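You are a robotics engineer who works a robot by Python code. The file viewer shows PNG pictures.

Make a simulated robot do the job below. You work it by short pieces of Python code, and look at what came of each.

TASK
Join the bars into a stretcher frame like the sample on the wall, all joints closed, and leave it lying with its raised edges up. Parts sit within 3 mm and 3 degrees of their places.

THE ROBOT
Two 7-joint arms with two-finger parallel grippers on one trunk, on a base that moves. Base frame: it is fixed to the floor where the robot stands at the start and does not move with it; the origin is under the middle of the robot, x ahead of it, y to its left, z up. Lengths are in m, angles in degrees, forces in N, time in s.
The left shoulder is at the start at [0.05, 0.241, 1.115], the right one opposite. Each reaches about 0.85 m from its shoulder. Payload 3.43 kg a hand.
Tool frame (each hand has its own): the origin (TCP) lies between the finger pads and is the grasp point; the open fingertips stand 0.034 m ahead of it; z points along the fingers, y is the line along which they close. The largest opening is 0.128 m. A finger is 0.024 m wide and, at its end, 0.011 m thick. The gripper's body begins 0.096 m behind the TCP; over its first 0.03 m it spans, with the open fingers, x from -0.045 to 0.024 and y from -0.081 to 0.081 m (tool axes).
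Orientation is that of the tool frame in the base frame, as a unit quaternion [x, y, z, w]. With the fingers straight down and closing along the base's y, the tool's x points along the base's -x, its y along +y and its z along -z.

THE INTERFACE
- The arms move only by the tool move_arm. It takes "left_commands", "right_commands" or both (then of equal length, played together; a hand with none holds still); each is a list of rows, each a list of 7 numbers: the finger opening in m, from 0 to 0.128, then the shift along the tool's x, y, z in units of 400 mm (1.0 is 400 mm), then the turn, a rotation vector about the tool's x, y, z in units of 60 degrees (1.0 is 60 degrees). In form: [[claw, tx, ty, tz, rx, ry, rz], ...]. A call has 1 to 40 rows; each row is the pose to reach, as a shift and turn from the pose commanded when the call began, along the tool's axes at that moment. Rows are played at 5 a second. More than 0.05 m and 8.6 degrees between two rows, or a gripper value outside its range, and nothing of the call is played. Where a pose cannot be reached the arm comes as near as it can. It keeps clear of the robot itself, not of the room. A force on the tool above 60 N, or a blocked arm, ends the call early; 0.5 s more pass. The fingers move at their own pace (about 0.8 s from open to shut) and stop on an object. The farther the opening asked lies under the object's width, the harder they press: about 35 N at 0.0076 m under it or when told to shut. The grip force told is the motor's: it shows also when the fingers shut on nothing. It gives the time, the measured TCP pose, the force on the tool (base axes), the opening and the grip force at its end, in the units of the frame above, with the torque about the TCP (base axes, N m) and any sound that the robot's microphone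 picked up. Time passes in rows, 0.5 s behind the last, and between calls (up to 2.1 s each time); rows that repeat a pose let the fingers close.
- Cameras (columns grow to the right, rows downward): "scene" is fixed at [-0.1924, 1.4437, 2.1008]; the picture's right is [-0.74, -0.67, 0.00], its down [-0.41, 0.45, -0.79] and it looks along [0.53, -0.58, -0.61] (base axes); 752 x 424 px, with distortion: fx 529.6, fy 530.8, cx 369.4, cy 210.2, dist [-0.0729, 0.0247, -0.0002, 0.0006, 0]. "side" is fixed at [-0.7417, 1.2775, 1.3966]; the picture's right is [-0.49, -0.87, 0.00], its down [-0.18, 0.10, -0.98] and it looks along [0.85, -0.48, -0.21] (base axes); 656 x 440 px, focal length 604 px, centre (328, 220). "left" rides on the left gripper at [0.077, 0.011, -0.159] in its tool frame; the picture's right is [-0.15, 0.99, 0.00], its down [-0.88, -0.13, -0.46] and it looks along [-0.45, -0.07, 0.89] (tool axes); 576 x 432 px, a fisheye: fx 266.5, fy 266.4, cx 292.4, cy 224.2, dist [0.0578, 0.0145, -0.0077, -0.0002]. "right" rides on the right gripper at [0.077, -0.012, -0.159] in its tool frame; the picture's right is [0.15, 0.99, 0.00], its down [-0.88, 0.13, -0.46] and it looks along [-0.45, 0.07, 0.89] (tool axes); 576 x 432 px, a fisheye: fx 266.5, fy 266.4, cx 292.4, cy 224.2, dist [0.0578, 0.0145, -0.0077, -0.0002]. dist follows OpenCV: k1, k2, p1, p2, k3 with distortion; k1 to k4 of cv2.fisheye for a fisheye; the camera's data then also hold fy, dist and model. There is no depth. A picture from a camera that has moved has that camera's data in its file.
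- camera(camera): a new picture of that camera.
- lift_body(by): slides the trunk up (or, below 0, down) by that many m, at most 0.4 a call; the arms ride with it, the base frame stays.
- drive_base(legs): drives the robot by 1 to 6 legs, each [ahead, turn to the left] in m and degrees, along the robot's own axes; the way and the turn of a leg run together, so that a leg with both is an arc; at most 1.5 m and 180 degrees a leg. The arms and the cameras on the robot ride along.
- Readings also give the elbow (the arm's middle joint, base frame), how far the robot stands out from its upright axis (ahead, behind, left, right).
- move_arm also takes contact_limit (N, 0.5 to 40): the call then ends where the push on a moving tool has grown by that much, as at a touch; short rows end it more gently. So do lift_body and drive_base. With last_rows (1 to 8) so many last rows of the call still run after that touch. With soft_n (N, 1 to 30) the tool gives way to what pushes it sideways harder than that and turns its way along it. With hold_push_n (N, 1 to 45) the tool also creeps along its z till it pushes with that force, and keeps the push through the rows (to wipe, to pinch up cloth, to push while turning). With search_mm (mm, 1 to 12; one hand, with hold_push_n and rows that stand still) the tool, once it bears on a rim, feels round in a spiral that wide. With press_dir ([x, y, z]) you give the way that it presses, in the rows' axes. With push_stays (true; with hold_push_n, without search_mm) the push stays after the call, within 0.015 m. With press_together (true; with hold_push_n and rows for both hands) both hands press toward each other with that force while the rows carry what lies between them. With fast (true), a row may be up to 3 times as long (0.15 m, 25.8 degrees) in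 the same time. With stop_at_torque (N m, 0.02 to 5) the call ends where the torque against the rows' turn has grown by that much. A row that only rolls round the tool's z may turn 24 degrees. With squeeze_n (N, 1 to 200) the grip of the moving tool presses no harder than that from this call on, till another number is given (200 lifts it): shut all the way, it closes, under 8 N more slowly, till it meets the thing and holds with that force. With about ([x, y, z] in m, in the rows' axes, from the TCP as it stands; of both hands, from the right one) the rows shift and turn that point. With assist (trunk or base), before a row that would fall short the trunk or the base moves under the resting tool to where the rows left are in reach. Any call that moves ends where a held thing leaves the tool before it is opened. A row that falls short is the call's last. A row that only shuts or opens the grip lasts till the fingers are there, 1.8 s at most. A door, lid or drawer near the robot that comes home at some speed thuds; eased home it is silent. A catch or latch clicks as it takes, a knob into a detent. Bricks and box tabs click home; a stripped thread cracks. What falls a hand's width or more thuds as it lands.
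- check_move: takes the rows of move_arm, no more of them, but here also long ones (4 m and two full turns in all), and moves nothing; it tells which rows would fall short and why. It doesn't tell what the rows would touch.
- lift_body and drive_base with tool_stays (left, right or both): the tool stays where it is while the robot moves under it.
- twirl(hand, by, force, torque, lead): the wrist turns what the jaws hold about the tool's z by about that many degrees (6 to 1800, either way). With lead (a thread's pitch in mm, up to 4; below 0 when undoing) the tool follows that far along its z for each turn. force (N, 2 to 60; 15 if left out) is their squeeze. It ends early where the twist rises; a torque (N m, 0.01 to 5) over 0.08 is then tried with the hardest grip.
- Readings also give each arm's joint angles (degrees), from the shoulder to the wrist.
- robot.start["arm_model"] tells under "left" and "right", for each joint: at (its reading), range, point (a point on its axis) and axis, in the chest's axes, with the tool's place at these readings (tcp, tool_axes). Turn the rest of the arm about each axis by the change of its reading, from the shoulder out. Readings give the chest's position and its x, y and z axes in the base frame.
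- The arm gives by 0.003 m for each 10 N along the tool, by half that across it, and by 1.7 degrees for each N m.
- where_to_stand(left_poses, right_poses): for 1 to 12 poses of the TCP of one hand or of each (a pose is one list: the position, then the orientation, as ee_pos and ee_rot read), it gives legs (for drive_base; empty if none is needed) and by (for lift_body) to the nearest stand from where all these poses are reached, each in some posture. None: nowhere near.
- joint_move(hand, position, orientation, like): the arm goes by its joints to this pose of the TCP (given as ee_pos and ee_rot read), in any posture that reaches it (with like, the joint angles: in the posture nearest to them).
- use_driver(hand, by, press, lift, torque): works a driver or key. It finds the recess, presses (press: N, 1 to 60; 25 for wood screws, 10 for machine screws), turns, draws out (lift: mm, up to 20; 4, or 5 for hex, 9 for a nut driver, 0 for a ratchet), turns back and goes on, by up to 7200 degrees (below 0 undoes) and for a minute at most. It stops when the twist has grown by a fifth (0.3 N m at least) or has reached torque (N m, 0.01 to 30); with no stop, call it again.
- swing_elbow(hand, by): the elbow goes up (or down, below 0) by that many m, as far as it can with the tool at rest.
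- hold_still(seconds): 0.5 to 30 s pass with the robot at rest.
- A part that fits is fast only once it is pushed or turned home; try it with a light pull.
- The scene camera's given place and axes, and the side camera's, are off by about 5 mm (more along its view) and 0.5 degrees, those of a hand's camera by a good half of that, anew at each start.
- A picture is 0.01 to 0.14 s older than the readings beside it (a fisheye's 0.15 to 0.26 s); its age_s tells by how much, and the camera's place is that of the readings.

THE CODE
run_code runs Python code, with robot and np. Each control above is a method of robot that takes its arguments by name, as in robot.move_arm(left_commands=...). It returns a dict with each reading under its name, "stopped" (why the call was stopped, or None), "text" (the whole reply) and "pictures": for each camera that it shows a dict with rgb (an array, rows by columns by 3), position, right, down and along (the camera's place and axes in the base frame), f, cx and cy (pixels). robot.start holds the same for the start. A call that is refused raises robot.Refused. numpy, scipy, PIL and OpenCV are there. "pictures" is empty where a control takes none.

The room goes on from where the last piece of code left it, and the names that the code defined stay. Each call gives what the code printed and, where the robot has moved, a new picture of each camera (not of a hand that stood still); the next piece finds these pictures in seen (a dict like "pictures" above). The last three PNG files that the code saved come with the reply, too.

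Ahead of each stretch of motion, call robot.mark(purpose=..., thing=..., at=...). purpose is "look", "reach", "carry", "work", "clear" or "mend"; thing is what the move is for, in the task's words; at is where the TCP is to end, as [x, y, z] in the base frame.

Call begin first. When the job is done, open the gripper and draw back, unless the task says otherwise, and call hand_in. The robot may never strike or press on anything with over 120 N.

Request:
begin()

```text
The code runs in /workdir/runs/start0.
time_s: 0.0
left_ee_pos: [0.3411, 0.4068, 1.1358]
left_ee_rot: [0.0, 1.0, 0.0, 0.0]
left_wrist_force: [-0.4, 0.2, 0.2]
left_ft_torque: [0.03, -0.01, 0.01]
left_width: 0.1281
left_grasp_force: 0.0
left_joint angles: [0.9, 123.6, 21.7, 100.1, 128.1, -102.7, 20.9]
left_elbow: [0.0659, 0.4932, 1.2946]
right_ee_pos: [0.4409, -0.0272, 1.1662]
right_ee_rot: [0.0, 1.0, 0.001, 0.001]
right_wrist_force: [0.0, -0.6, 0.4]
right_ft_torque: [0.02, -0.01, -0.02]
right_width: 0.1279
right_grasp_force: 0.0
right_joint angles: [125.2, 9.4, -88.1, 67.6, 120.5, -109.1, 64.2]
right_elbow: [0.3011, -0.2751, 1.292]
trunk travel left (down, up): [-0.286, 0.115]
robot x, y, heading: [-0.0003, 0.0004, 0.0]
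stands out: [0.485, 0.28, 0.566, 0.334]
chest position: [0.0001, -0.0006, 1.1155]
chest axes: [[1.0, 0.0, 0.0], [0.0, 1.0, 0.0], [0.0, 0.0, 1.0]]
at 0 s; pictures: scene, right, left, side
```

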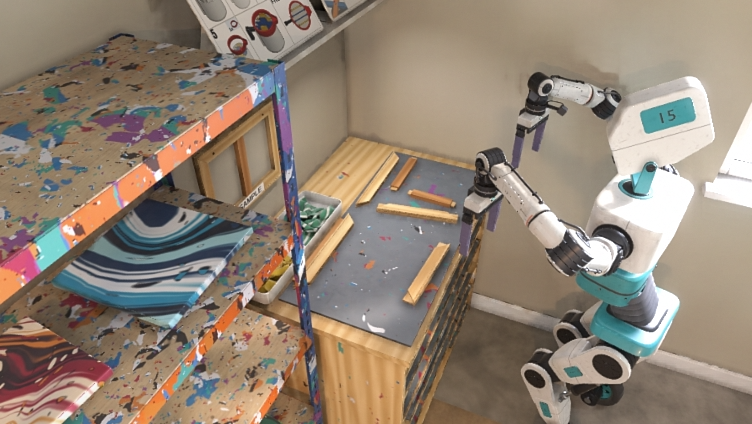

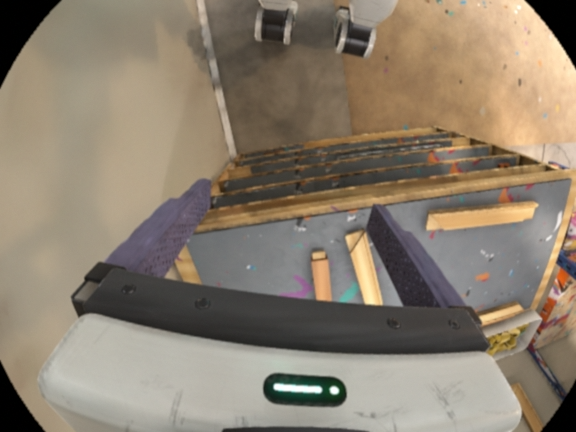

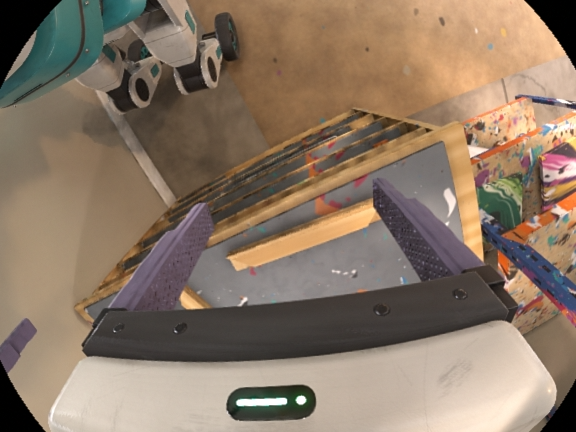

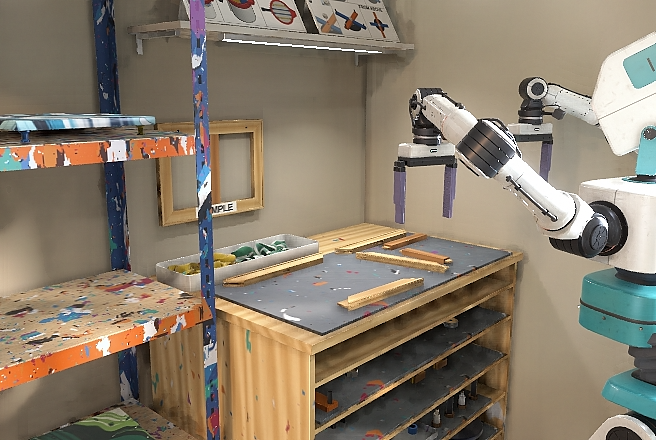

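```python
from PIL import Image
import cv2, json
S=robot.start
print(S.keys())
print(S['text'])
for k,p in S['pictures'].items():
    print(k,{a:b for a,b in p.items() if a!='rgb'})
print(S['arm_model'])
def crop(p,box,sc,name):
    im=Image.fromarray(np.asarray(p['rgb']).astype(np.uint8)).crop(box)
    im=im.resize((int(im.width*sc),int(im.height*sc)),Image.BICUBIC); im.save(name)
P0=S['pictures']
crop(P0['scene'],(270,120,500,350),5,'a.png')
crop(P0['side'],(140,100,530,350),3.5,'b.png')
crop(P0['scene'],(170,0,400,230),5,'c.png')
```

```text
dict_keys(['stopped', 'text', 'time_s', 'left_ee_pos', 'left_ee_rot', 'left_wrist_force', 'left_ft_torque', 'left_width', 'left_grasp_force', 'left_joint angles', 'left_elbow', 'right_ee_pos', 'right_ee_rot', 'right_wrist_force', 'right_ft_torque', 'right_width', 'right_grasp_force', 'right_joint angles', 'right_elbow', 'trunk travel left (down, up)', 'robot x, y, heading', 'stands out', 'chest position', 'chest axes', 'pictures', 'arm_model'])
time_s: 0.0
left_ee_pos: [0.3411, 0.4068, 1.1358]
left_ee_rot: [0.0, 1.0, 0.0, 0.0]
left_wrist_force: [-0.4, 0.2, 0.2]
left_ft_torque: [0.03, -0.01, 0.01]
left_width: 0.1281
left_grasp_force: 0.0
left_joint angles: [0.9, 123.6, 21.7, 100.1, 128.1, -102.7, 20.9]
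left_elbow: [0.0659, 0.4932, 1.2946]
right_ee_pos: [0.4409, -0.0272, 1.1662]
right_ee_rot: [0.0, 1.0, 0.001, 0.001]
right_wrist_force: [0.0, -0.6, 0.4]
right_ft_torque: [0.02, -0.01, -0.02]
right_width: 0.1279
right_grasp_force: 0.0
right_joint angles: [125.2, 9.4, -88.1, 67.6, 120.5, -109.1, 64.2]
right_elbow: [0.3011, -0.2751, 1.292]
trunk travel left (down, up): [-0.286, 0.115]
robot x, y, heading: [-0.0003, 0.0004, 0.0]
stands out: [0.485, 0.28, 0.566, 0.334]
chest position: [0.0001, -0.0006, 1.1155]
chest axes: [[1.0, 0.0, 0.0], [0.0, 1.0, 0.0], [0.0, 0.0, 1.0]]
scene {'position': array([-0.1924,  1.4437,  2.1008]), 'right': array([-0.739 , -0.6737,  0.    ]), 'down': array([-0.4142,  0.4544, -0.7886]), 'along': array([ 0.5313, -0.5828, -0.6149]), 'f': 529.6, 'cx': 369.4, 'cy': 210.2, 'fy': 530.8, 'dist': array([-0.0729,  0.0247, -0.0002,  0.0006,  0.    ]), 'model': 'radial', 'age_s': 0.079}
right {'position': array([ 0.363 , -0.0385,  1.324 ]), 'right': array([-1.451e-01,  9.894e-01,  7.000e-04]), 'down': array([0.8796, 0.1286, 0.4581]), 'along': array([ 0.4532,  0.0671, -0.8889]), 'f': 266.5, 'cx': 292.4, 'cy': 224.2, 'fy': 266.4, 'dist': array([ 0.0578,  0.0145, -0.0077, -0.0002]), 'model': 'fisheye', 'age_s': 0.227}
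left {'position': array([0.2652, 0.4162, 1.2945]), 'right': array([0.1448, 0.9894, 0.0016]), 'down': array([ 0.8805, -0.1296,  0.4559]), 'along': array([ 0.4512, -0.0646, -0.8901]), 'f': 266.5, 'cx': 292.4, 'cy': 224.2, 'fy': 266.4, 'dist': array([ 0.0578,  0.0145, -0.0077, -0.0002]), 'model': 'fisheye', 'age_s': 0.21}
side {'position': array([-0.7417,  1.2775,  1.3966]), 'right': array([-0.4941, -0.8694,  0.    ]), 'down': array([-0.1828,  0.1039, -0.9776]), 'along': array([ 0.85  , -0.4831, -0.2103]), 'f': 604.4, 'cx': 328.0, 'cy': 220.0, 'age_s': 0.083}
{'left': {'at': [0.93, 123.65, 21.68, 100.14, 128.13, -102.69, 20.92], 'range': [[-66.0, 170.0], [-23.0, 147.0], [-147.0, 147.0], [2.0, 144.0], [-164.0, 164.0], [-115.0, 115.0], [-172.0, 172.0]], 'point': [[0.05, 0.1767, 0.0], [0.05, 0.2411, 0.0], [0.0492, 0.3186, 0.0515], [0.0657, 0.4951, 0.1782], [0.1563, 0.4774, 0.2114], [0.3422, 0.4063, 0.2562], [0.3422, 0.4063, 0.2012]], 'axis': [[0.0, -1.0, 0.0], [0.9999, 0.0, 0.0162], [0.009, -0.8324, -0.554], [0.382, 0.5149, -0.7674], [-0.9113, 0.3481, -0.22], [-0.3569, -0.9341, 0.0002], [-0.0002, 0.0003, 1.0]], 'slides': [False, False, False, False, False, False, False], 'tcp': [0.3422, 0.4063, 0.0202], 'tool_axes': [[-1.0, -0.0001, -0.0002], [-0.0001, 1.0, -0.0003], [0.0002, -0.0003, -1.0]]}, 'right': {'at': [125.23, 9.37, -88.11, 67.64, 120.53, -109.1, 64.22], 'range': [[-66.0, 170.0], [-23.0, 147.0], [-147.0, 147.0], [2.0, 144.0], [-164.0, 164.0], [-115.0, 115.0], [-172.0, 172.0]], 'point': [[0.05, -0.1768, 0.0], [0.05, -0.2412, 0.0], [0.125, -0.2563, 0.0529], [0.3021, -0.2719, 0.1788], [0.3557, -0.2008, 0.22], [0.4397, -0.0274, 0.2869], [0.4398, -0.0273, 0.2319]], 'axis': [[0.0, -1.0, 0.0], [0.5768, 0.0, -0.8169], [0.806, -0.1628, 0.5691], [-0.5809, -0.0326, 0.8133], [0.4119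, 0.8501, 0.3282], [0.8998, -0.4362, 0.0006], [0.0009, 0.0006, -1.0]], 'slides': [False, False, False, False, False, False, False], 'tcp': [0.44, -0.0272, 0.0509], 'tool_axes': [[-1.0, 0.0013, -0.0009], [0.0013, 1.0, 0.0007], [0.0009, 0.0006, -1.0]]}}
at 0 s; pictures: a.png, b.png, c.png
```

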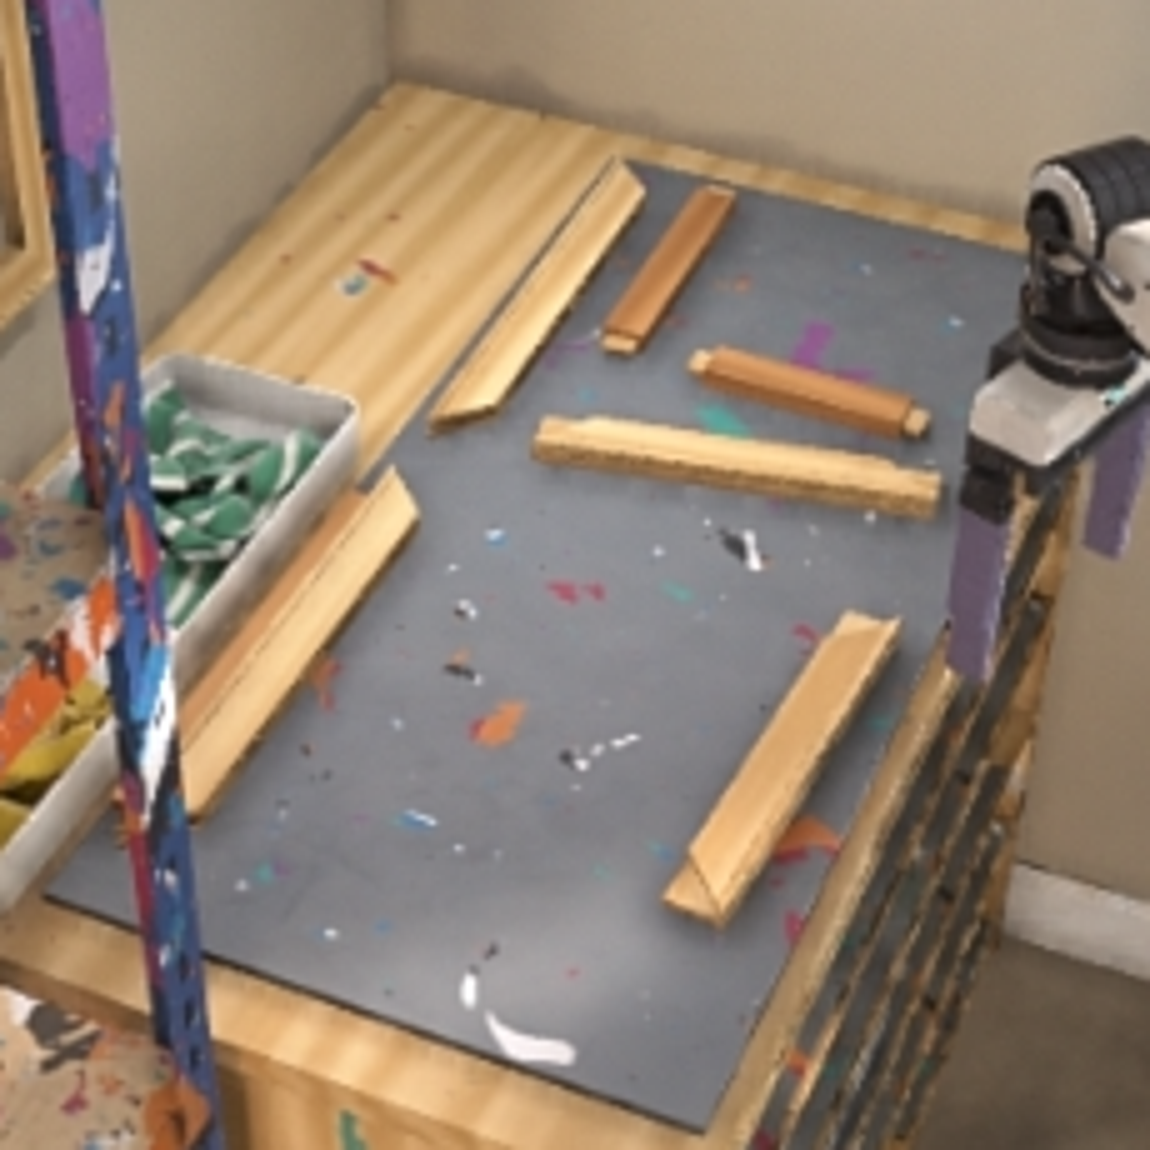

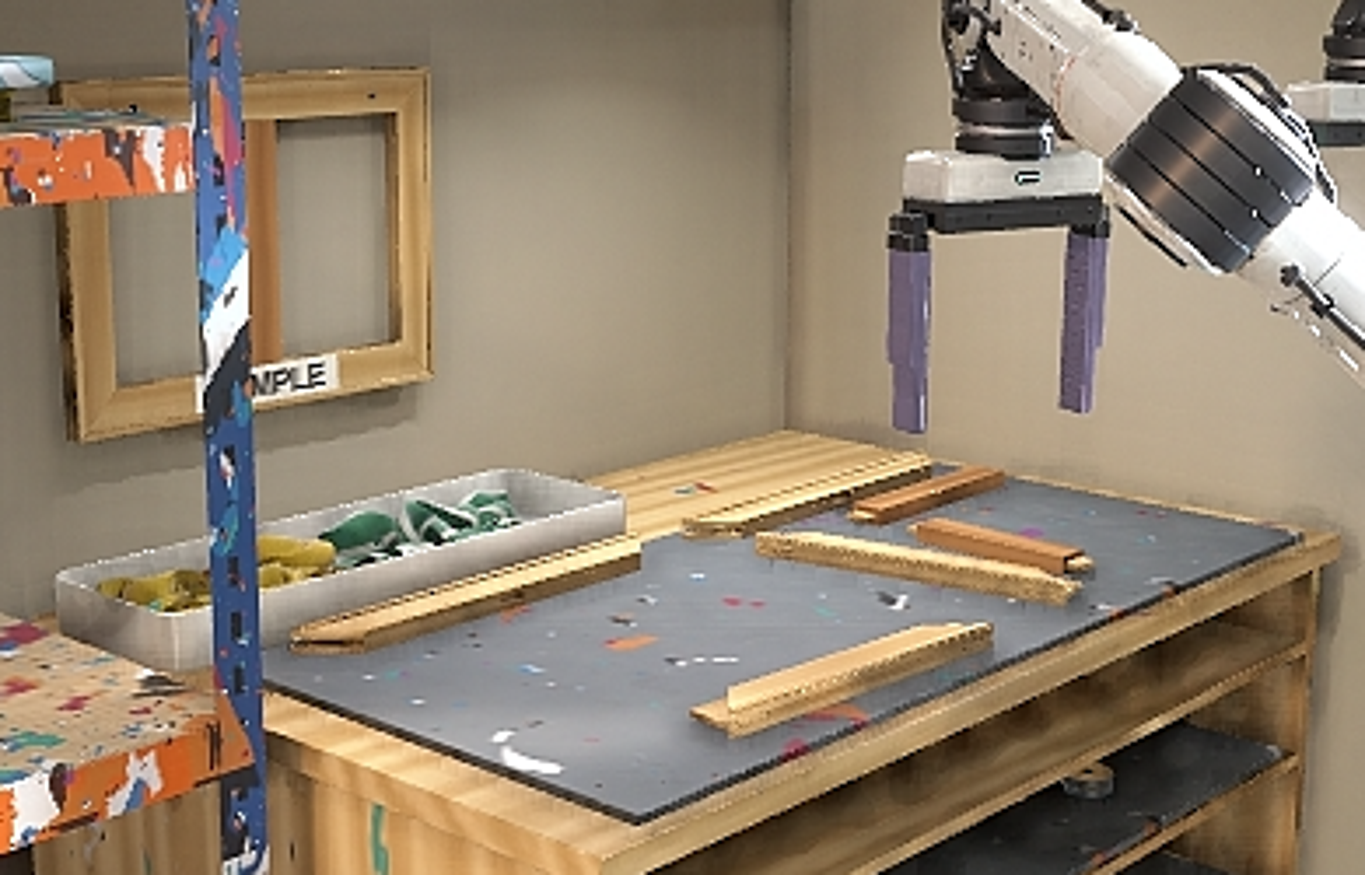

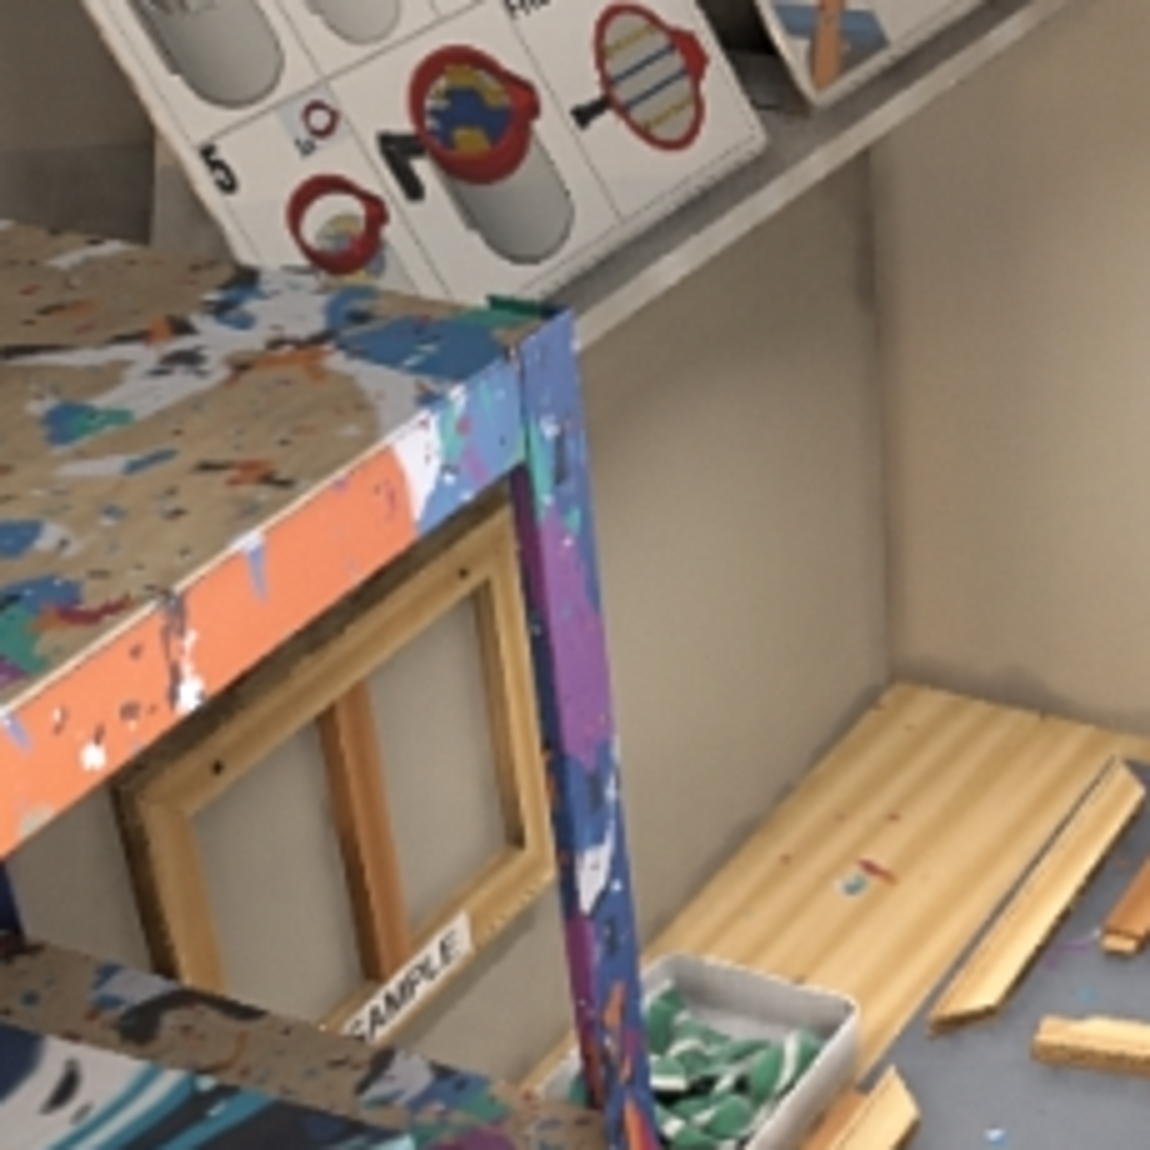

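```python
from scipy.spatial.transform import Rotation as Rot
from scipy.optimize import least_squares
np.set_printoptions(precision=4,suppress=True,linewidth=160)
def camR(p):
    R=np.array([p['right'],p['down'],p['along']],float)
    u,s,vt=np.linalg.svd(R); return u@vt
def proj(p,X):
    X=np.asarray(X,float); sh=X.shape[:-1]
    c=(X.reshape(-1,3)-p['position'])@camR(p).T
    m=p.get('model'); fx=p['f']; fy=p.get('fy',fx)
    if m=='fisheye':
        r=np.hypot(c[:,0],c[:,1])+1e-12; th=np.arctan2(r,c[:,2]); k=p['dist']
        td=th*(1+k[0]*th**2+k[1]*th**4+k[2]*th**6+k[3]*th**8)
        td=np.where(th>1.6,10,td)
        x=c[:,0]/r*td; y=c[:,1]/r*td
    else:
        x=c[:,0]/c[:,2]; y=c[:,1]/c[:,2]
        if m=='radial':
            k1,k2,p1,p2,k3=p['dist']; r2=x*x+y*y; d=1+k1*r2+k2*r2**2+k3*r2**3
            x,y=x*d+2*p1*x*y+p2*(r2+2*x*x), y*d+p1*(r2+2*y*y)+2*p2*x*y
    return np.stack([fx*x+p['cx'],fy*y+p['cy']],-1).reshape(sh+(2,))
def ray(p,uv):
    fx=p['f']; fy=p.get('fy',fx); m=p.get('model')
    x=(uv[0]-p['cx'])/fx; y=(uv[1]-p['cy'])/fy
    if m=='fisheye':
        td=np.hypot(x,y)+1e-12; th=td; k=p['dist']
        for _ in range(30): th=td/(1+k[0]*th**2+k[1]*th**4+k[2]*th**6+k[3]*th**8)
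        c=np.array([x/td*np.sin(th),y/td*np.sin(th),np.cos(th)])
    else:
        if m=='radial':
            q=cv2.undistortPoints(np.array([[[x,y]]],float),np.eye(3),np.array(p['dist'],float))[0,0]; x,y=q
        c=np.array([x,y,1.]); c/=np.linalg.norm(c)
    return camR(p).T@c
def onz(p,uv,z):
    d=ray(p,uv); return p['position']+d*(z-p['position'][2])/d[2]
def tri(*obs):
    A=np.zeros((3,3)); b=np.zeros(3)
    for p,uv in obs:
        d=ray(p,uv); M=np.eye(3)-np.outer(d,d); A+=M; b+=M@p['position']
    X=np.linalg.solve(A,b)
    return X,[np.round(proj(p,X)-uv,1) for p,uv in obs]
sc=lambda u,v:(270+u/5-0.4,120+v/5-0.4)
sd=lambda u,v:(140+u/3.5-0.36,100+v/3.5-0.36)
print(tri((P0['scene'],sc(706,1132)),(P0['side'],sd(642,820)),(P0['left'],(443,141)),(P0['right'],(571,179))))
print(tri((P0['scene'],sc(706,1132)),(P0['side'],sd(642,820))))
print(tri((P0['scene'],sc(500,723)),(P0['side'],sd(632,642)),(P0['right'],(483,277))))
print(tri((P0['scene'],sc(495,535)),(P0['side'],sd(698,576))))
print(tri((P0['scene'],sc(752,563)),(P0['side'],sd(897,606))))
print(tri((P0['scene'],sc(397,85)),(P0['side'],sd(787,430))))
def topview(p,z,x0,x1,y0,y1,res=0.001,grid=0.05):
    xs=np.arange(x1,x0,-res); ys=np.arange(y1,y0,-res)
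    X,Y=np.meshgrid(xs,ys,indexing='ij')
    uv=proj(p,np.stack([X,Y,np.full_like(X,z)],-1)).astype(np.float32)
    im=cv2.remap(np.asarray(p['rgb']).astype(np.uint8),uv[...,0],uv[...,1],cv2.INTER_CUBIC)
    if grid:
        for x in np.arange(np.ceil(x0/grid),np.floor(x1/grid)+1)*grid:
            r=int(round((x1-x)/res)); cv2.putText(im,'%.2f'%x,(2,r+4),0,0.4,(255,255,0),1)
            for y in np.arange(np.ceil(y0/grid),np.floor(y1/grid)+1)*grid:
                c=int(round((y1-y)/res)); cv2.drawMarker(im,(c,r),(0,255,255),cv2.MARKER_CROSS,5,1)
        for y in np.arange(np.ceil(y0/grid),np.floor(y1/grid)+1)*grid:
            c=int(round((y1-y)/res)); cv2.putText(im,'%.2f'%y,(c-15,12),0,0.4,(255,255,0),1)
    return im
def sv(im,n): Image.fromarray(im).save(n)
```

```text
(array([0.3632, 0.6633, 0.867 ]), [array([-1.1,  0.1]), array([-0.4, -0.9]), array([-1.2,  1.8]), array([ 0.6, -2.6])])
(array([0.3616, 0.6617, 0.8658]), [array([-0.4,  0.3]), array([ 0.6, -0.3])])
(array([0.6715, 0.4979, 0.872 ]), [array([-0.6,  0.5]), array([ 0.4, -1. ]), array([-0.3, -0.6])])
(array([0.808 , 0.3543, 0.87  ]), [array([-0.7,  0.5]), array([ 0.9, -0.5])])
(array([0.6517, 0.2513, 0.8683]), [array([-0.6,  0.4]), array([ 0.8, -0.4])])
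(array([ 1.3259, -0.0766,  0.8572]), [array([-0.6,  0.5]), array([ 0.8, -0.4])])
at 0 s; pictures: none, as the robot has not moved
```

```python
sv(topview(P0['scene'],0.885,0.25,1.25,-0.45,0.85),'a.png')
sv(topview(P0['right'],0.885,0.25,1.25,-0.45,0.85),'b.png')
sv(topview(P0['left'],0.885,0.3,0.7,0.1,0.7,0.0005),'c.png')
```

```text
at 0 s; pictures: a.png, b.png, c.png
```

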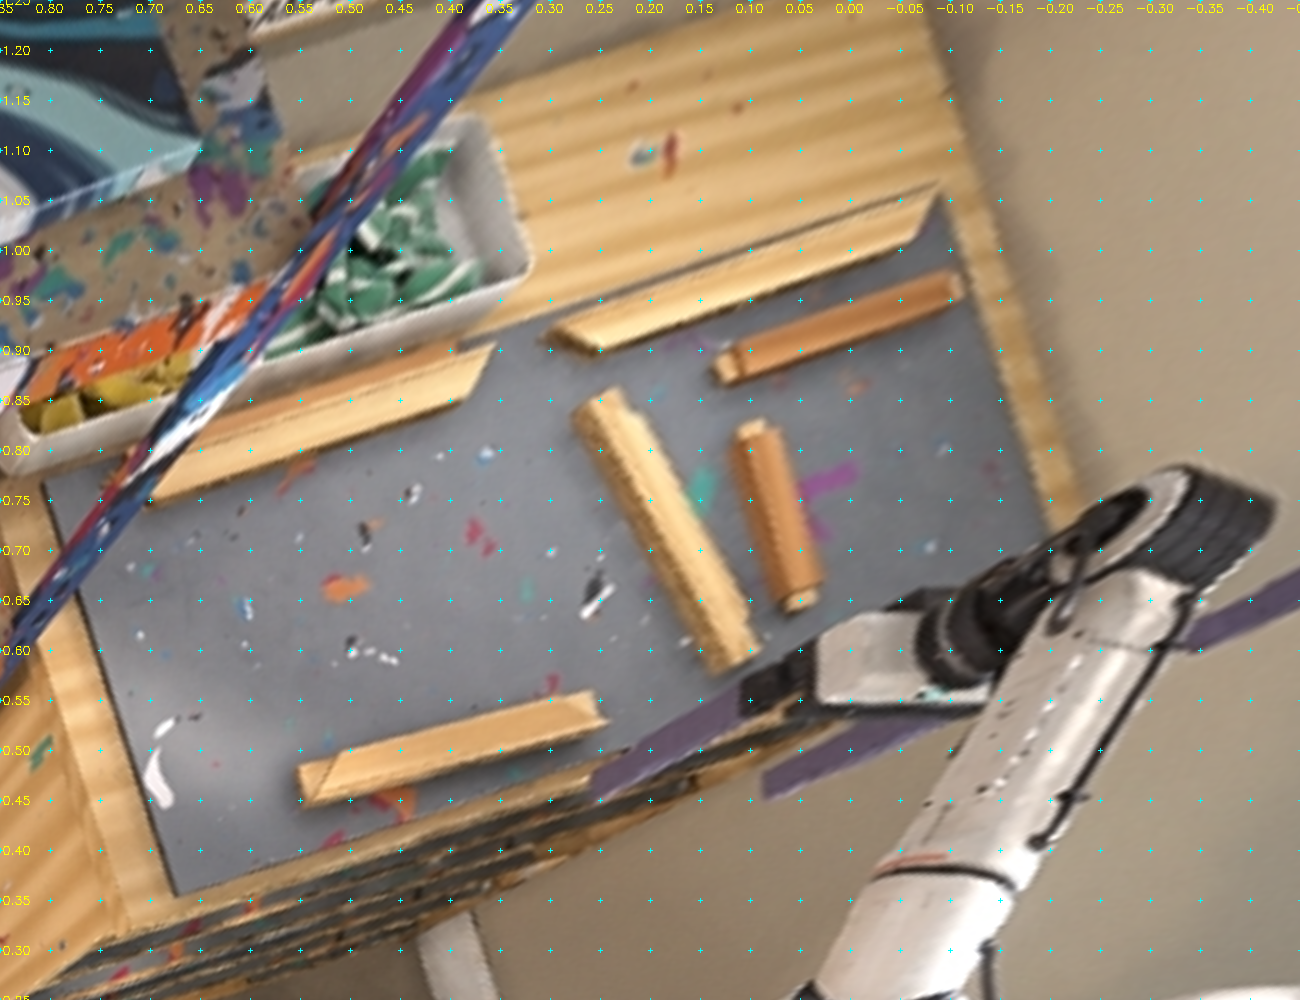

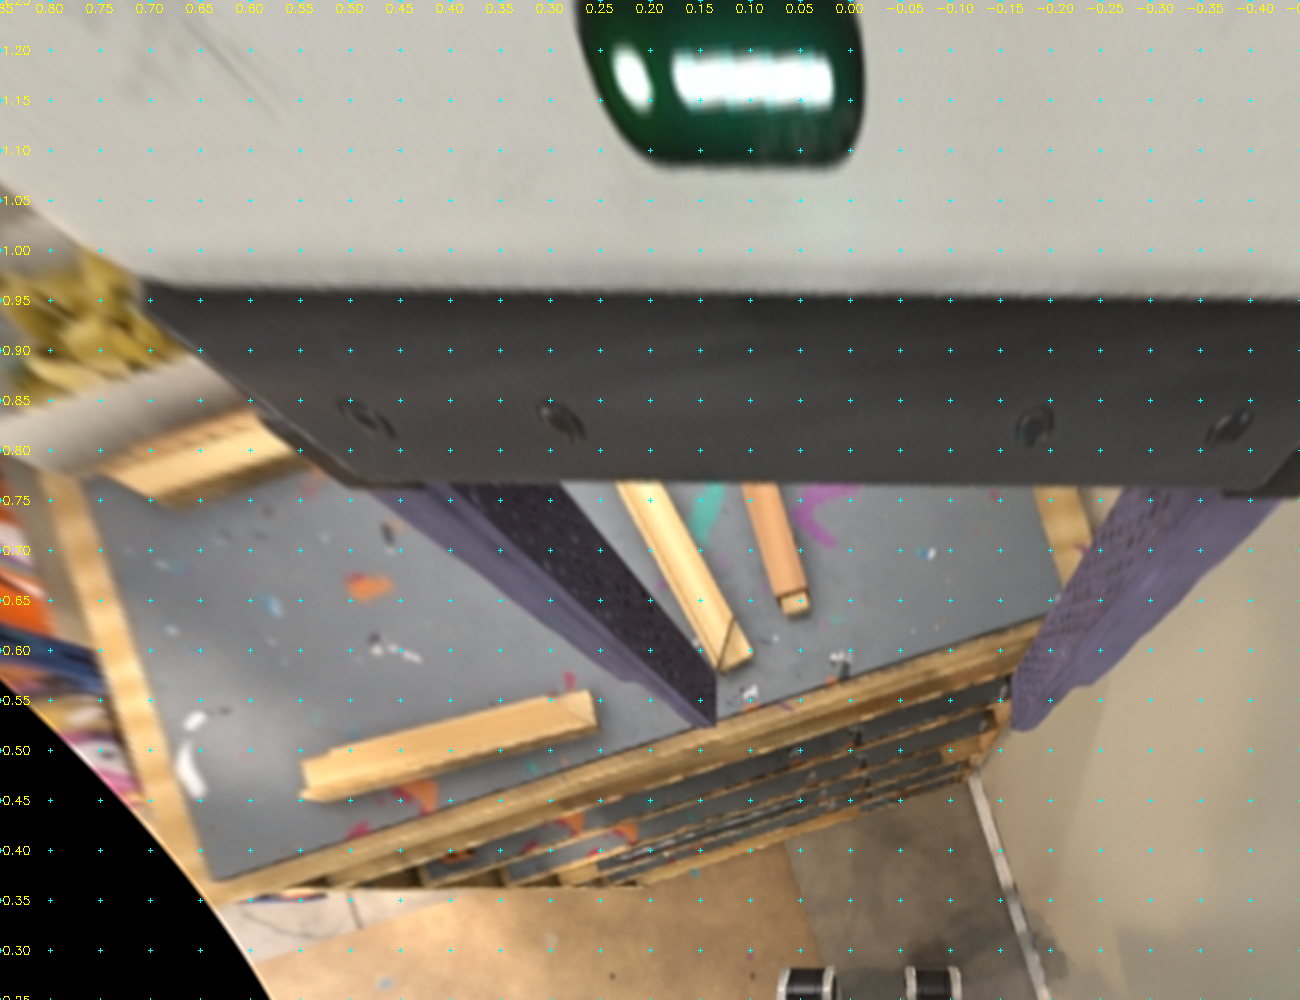

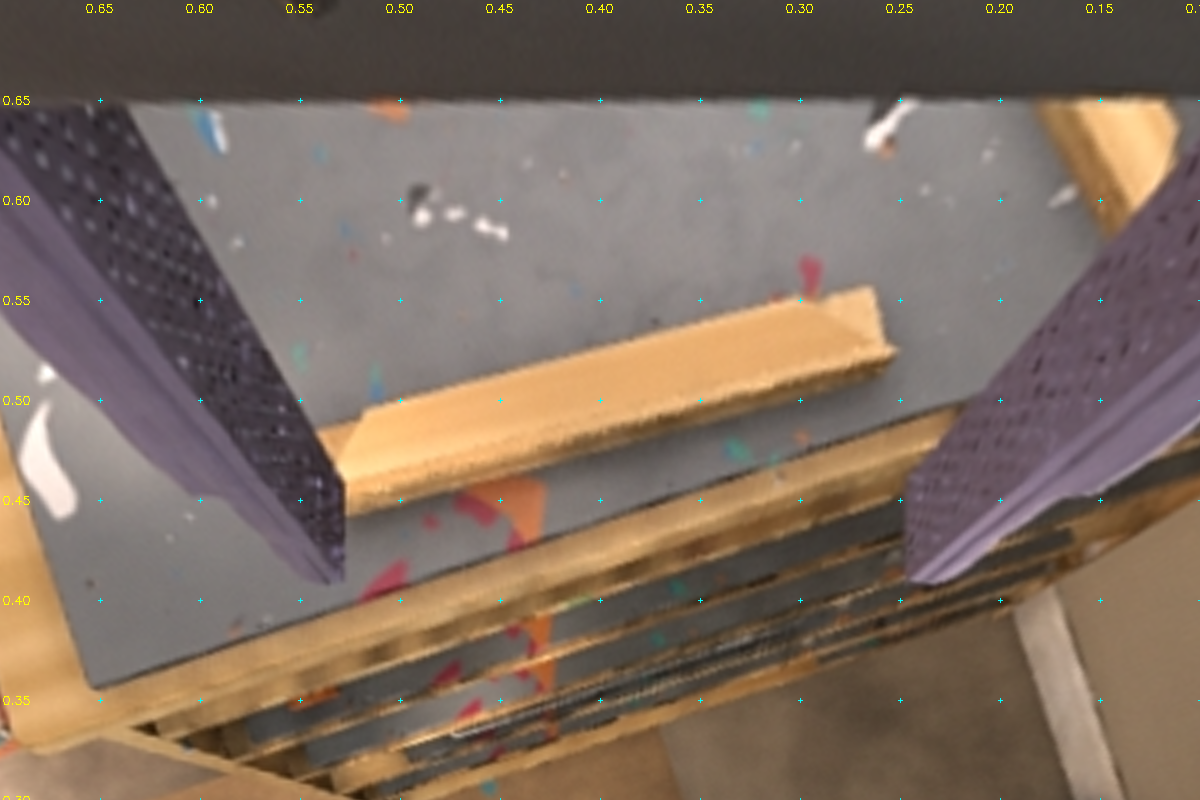

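```python
def avg(cam,n=6):
    ps=[robot.camera(camera=cam)['pictures'][cam] for _ in range(n)]
    p=dict(ps[-1]); st=np.array([q['rgb'] for q in ps],float)
    p['rgb']=st.mean(0).round(); p['sd']=st.std(0).mean(); return p
A0={c:avg(c,6) for c in ['scene','side','left','right']}
print({c:A0[c]['sd'] for c in A0})
def crop(p,box,sc,name=None):
    im=Image.fromarray(np.asarray(p['rgb']).astype(np.uint8)).crop(box)
    im=im.resize((int(im.width*sc),int(im.height*sc)),Image.LANCZOS)
    if name: im.save(name)
    return np.array(im)
crop(A0['side'],(320,220,470,320),9,'a.png')
crop(A0['side'],(205,230,345,300),9,'b.png')
crop(A0['scene'],(345,140,470,230),10,'c.png')
```

```text
{'scene': np.float64(0.6692627614150196), 'side': np.float64(0.6559870689582903), 'left': np.float64(4.451580314307607), 'right': np.float64(4.897381253811232)}
at 0 s; pictures: a.png, b.png, c.png
```

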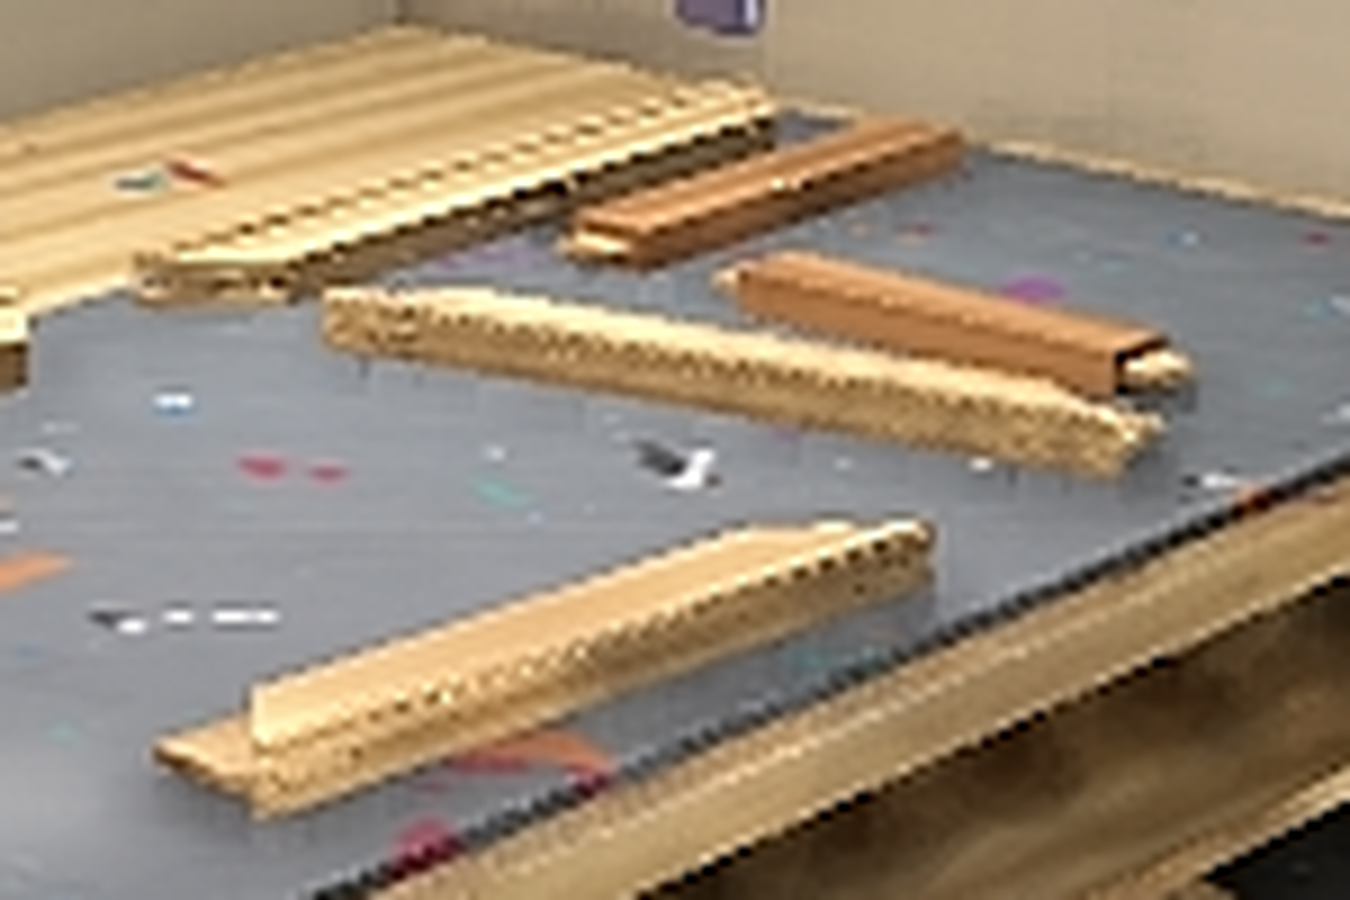

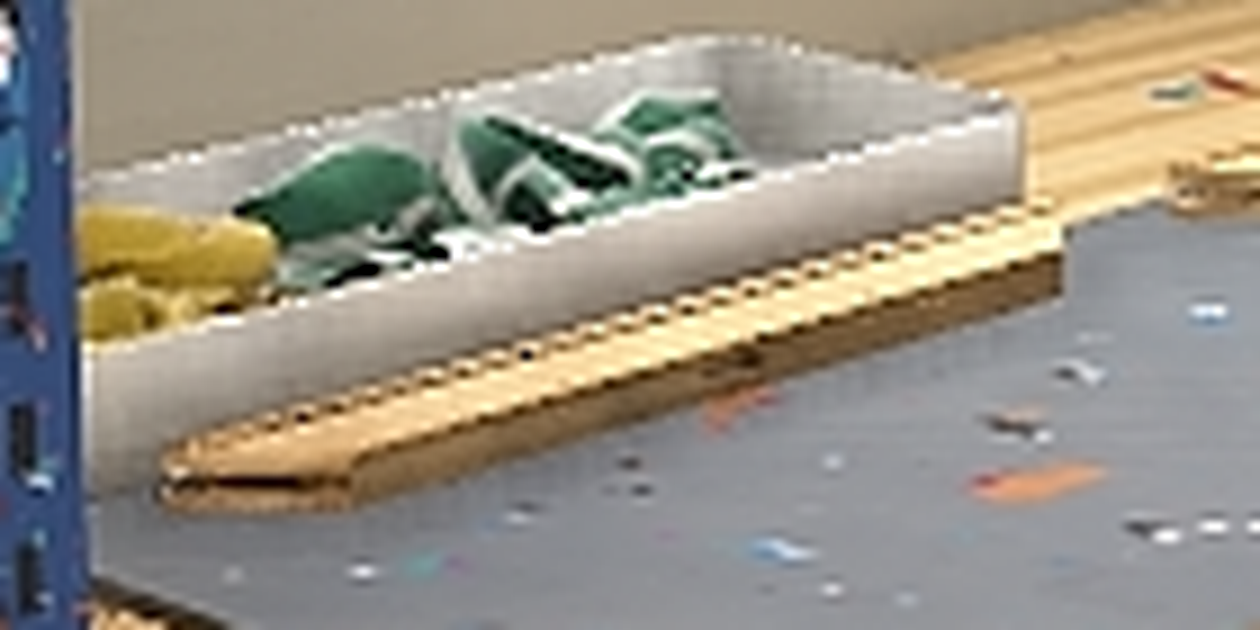

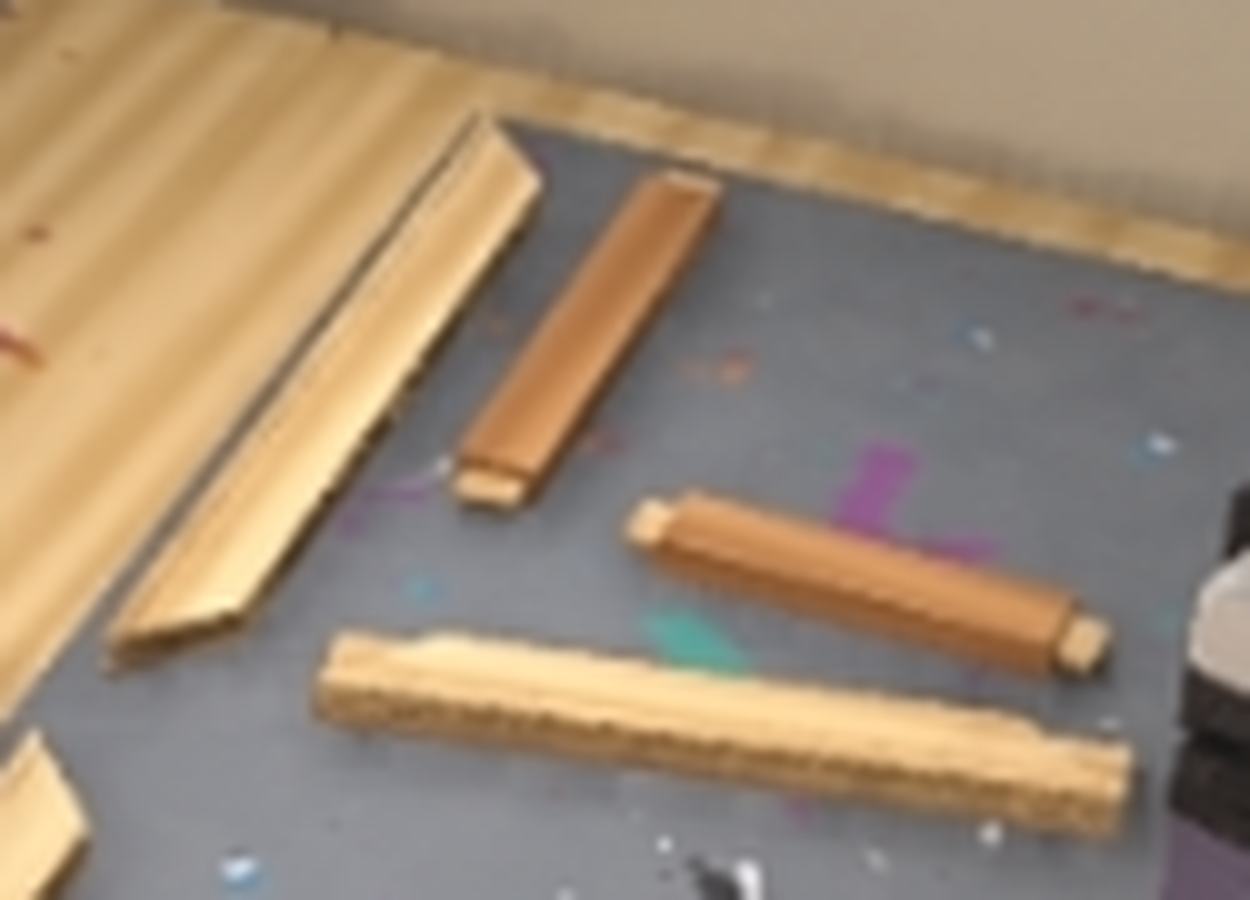

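```python
TH=np.radians(16.85)
def setTH(deg):
    global TH,RB
    TH=np.radians(deg); RB=Rot.from_euler('z',TH).as_matrix()
setTH(16.85)
def W(q): return np.asarray(q,float)@RB.T
def B(x): return np.asarray(x,float)@RB
def bview(p,z,x0,x1,y0,y1,res=0.001,grid=0.05,gain=1):
    xs=np.arange(x1,x0,-res); ys=np.arange(y1,y0,-res)
    X,Y=np.meshgrid(xs,ys,indexing='ij')
    uv=proj(p,W(np.stack([X,Y,np.full_like(X,z)],-1))).astype(np.float32)
    im=cv2.remap(np.clip(np.asarray(p['rgb'],float)*gain,0,255).astype(np.uint8),uv[...,0],uv[...,1],cv2.INTER_CUBIC)
    if grid:
        for x in np.arange(np.ceil(x0/grid),np.floor(x1/grid)+1)*grid:
            r=int(round((x1-x)/res)); cv2.putText(im,'%.2f'%x,(2,r+4),0,0.4,(255,255,0),1)
            for y in np.arange(np.ceil(y0/grid),np.floor(y1/grid)+1)*grid:
                c=int(round((y1-y)/res)); cv2.drawMarker(im,(c,r),(0,255,255),cv2.MARKER_CROSS,5,1)
        for y in np.arange(np.ceil(y0/grid),np.floor(y1/grid)+1)*grid:
            c=int(round((y1-y)/res)); cv2.putText(im,'%.2f'%y,(c-15,12),0,0.4,(255,255,0),1)
    return im
sv(bview(A0['scene'],0.885,0.45,1.15,-0.45,0.65,0.0008),'a.png')
cc=lambda u,v:(170+u/5-0.4,v/5-0.4)
for a,b in [((550,878),(434,378)),((524,843),(397,340)),((463,572),(372,96)),((133,792),(60,82)),((217,766),(133,107))]:
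    X,e=tri((P0['scene'],cc(*a)),(P0['side'],sd(*b))); print(B(X),e)
def wallview(p,u,v0,v1,z0,z1,res):
    zs=np.arange(z1,z0,-res); ys=np.arange(v1,v0,-res)
    Z,Y=np.meshgrid(zs,ys,indexing='ij')
    uv=proj(p,W(np.stack([np.full_like(Z,u),Y,Z],-1))).astype(np.float32)
    return cv2.remap(np.asarray(p['rgb']).astype(np.uint8),uv[...,0],uv[...,1],cv2.INTER_CUBIC)
u=B(X)[0]
sv(np.hstack([wallview(A0[c],u,0.05,0.6,0.95,1.4,0.0008) for c in ['scene','side']]),'b.png')
# rack post, tray
for a,b in [((299,292),(206,309)),((341,200),(318,241))]:
    X,e=tri((P0['scene'],a),(P0['side'],b)); print(B(X),e)
for h in ['left','right']: print(B(S[h+'_ee_pos']))
```

```text
[1.2341 0.1093 0.9981] [array([ 0.9, -0.7]), array([-1.1,  0.5])]
[1.2354 0.1444 1.044 ] [array([-0.8,  0.7]), array([ 1. , -0.5])]
[1.232  0.1728 1.2783] [array([-0.2,  0.2]), array([ 0.3, -0.1])]
[1.2199 0.5085 1.3038] [array([ 0.3, -0.2]), array([-0.3,  0.1])]
[1.2221 0.4387 1.2805] [array([ 0., -0.]), array([-0.,  0.])]
[0.9633 0.5016 0.8286] [array([-8.9,  8.9]), array([12.9, -7.5])]
[1.0148 0.0553 0.9114] [array([-0.8,  0.6]), array([ 1. , -0.6])]
[0.4444 0.2905 1.1358]
[ 0.4141 -0.1538  1.1662]
at 0 s; pictures: a.png, b.png
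```

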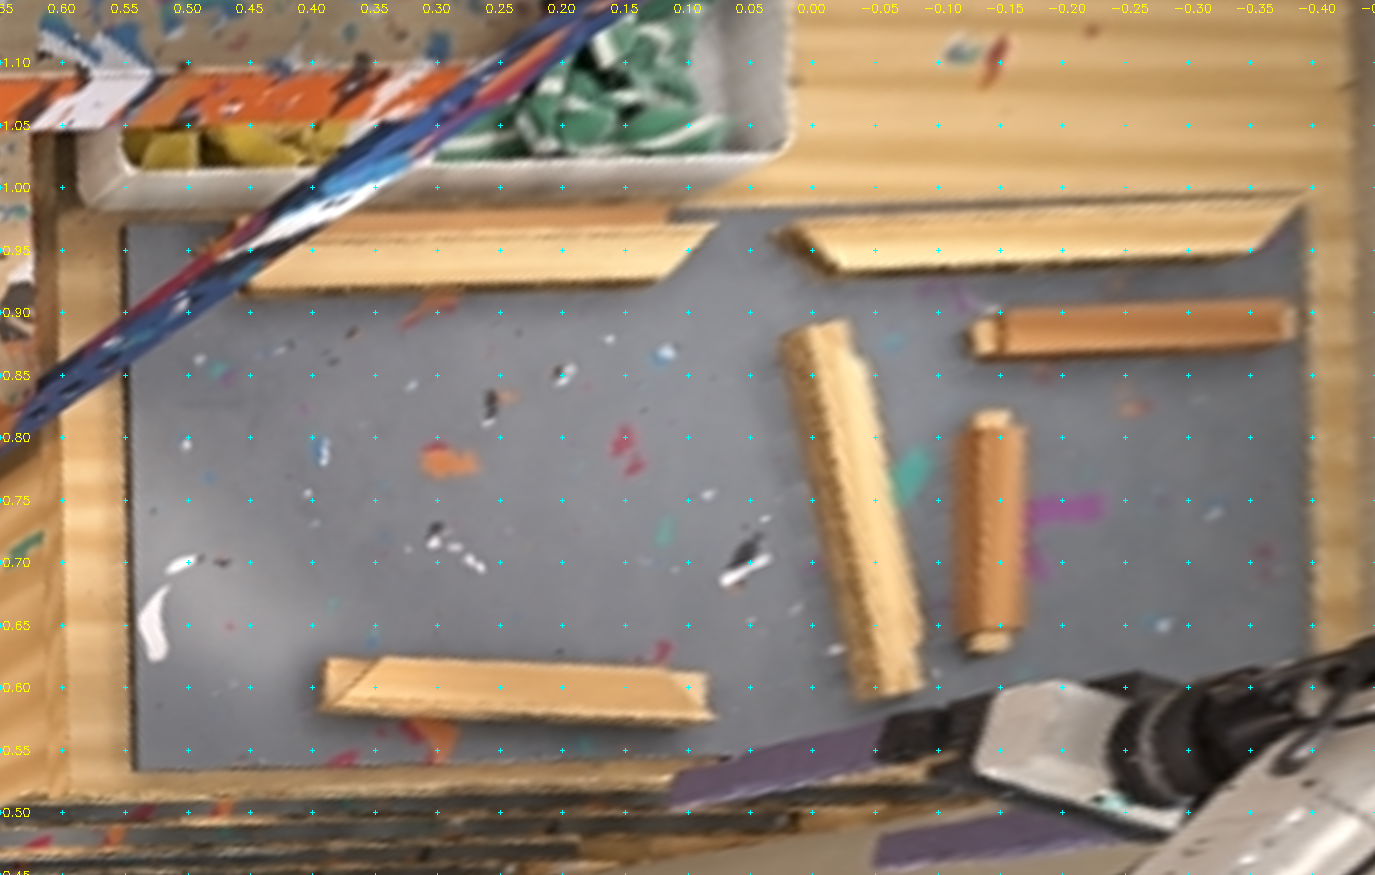

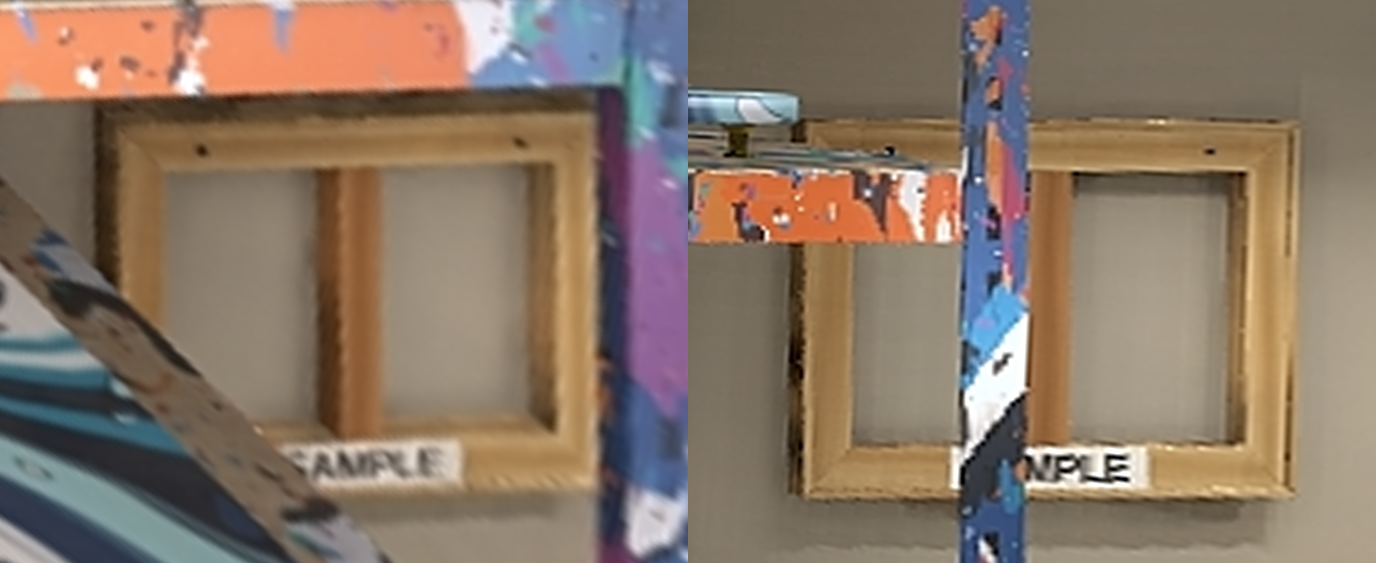

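```python
R0=Rot.from_quat([0,1,0,0])
def ori(yaw,tilt=0,roll=0):
    # yaw in bench axes; yaw 0: fingers close along v, camera on the robot's side. tilt>0: fingers point away from the camera side
    return Rot.from_euler('z',TH+np.radians(yaw))*R0*Rot.from_euler('y',-tilt,degrees=True)*Rot.from_euler('x',roll,degrees=True)
print(ori(0,30).as_matrix())
def pose(q,yaw,tilt=0): return list(map(float,np.r_[W(q),ori(yaw,tilt).as_quat()]))
zg=0.905
def wts(**k):
    r=robot.where_to_stand(**k); print(r['text']); print()
wts(right_poses=[pose([0.96,-0.19,zg],90)])
wts(right_poses=[pose([0.96,-0.19,zg],90),pose([0.685,0.278,zg],-90)])
wts(right_poses=[pose([0.96,-0.19,zg],-90),pose([0.685,0.278,zg],90),pose([0.885,-0.25,zg],-90),pose([0.815,0.278,zg],0)],left_poses=[pose([0.745,-0.035,zg],11),pose([0.815,0.458,zg],0)])
crop(A0['scene'],(440,200,720,424),4,'a.png')
crop(A0['left'],(0,0,300,225),4,'b.png')
sv(np.hstack([bview(A0[c],0.0,-0.4,0.7,-0.5,0.5,0.0015,0.1) for c in ['left','right']]),'c.png')
```

```text
[[-0.8288 -0.2899  0.4785]
 [-0.251   0.9571  0.1449]
 [-0.5     0.     -0.866 ]]
legs: [[0.0, 18.4], [0.2372, 0.0], [0.0, 41.6]]
by: 0.0

legs: [[0.0, 18.4], [0.2372, 0.0], [0.0, 41.6]]
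by: 0.0

legs: None
by: None
at 0 s; pictures: scene, side, a.png, b.png, c.png
```

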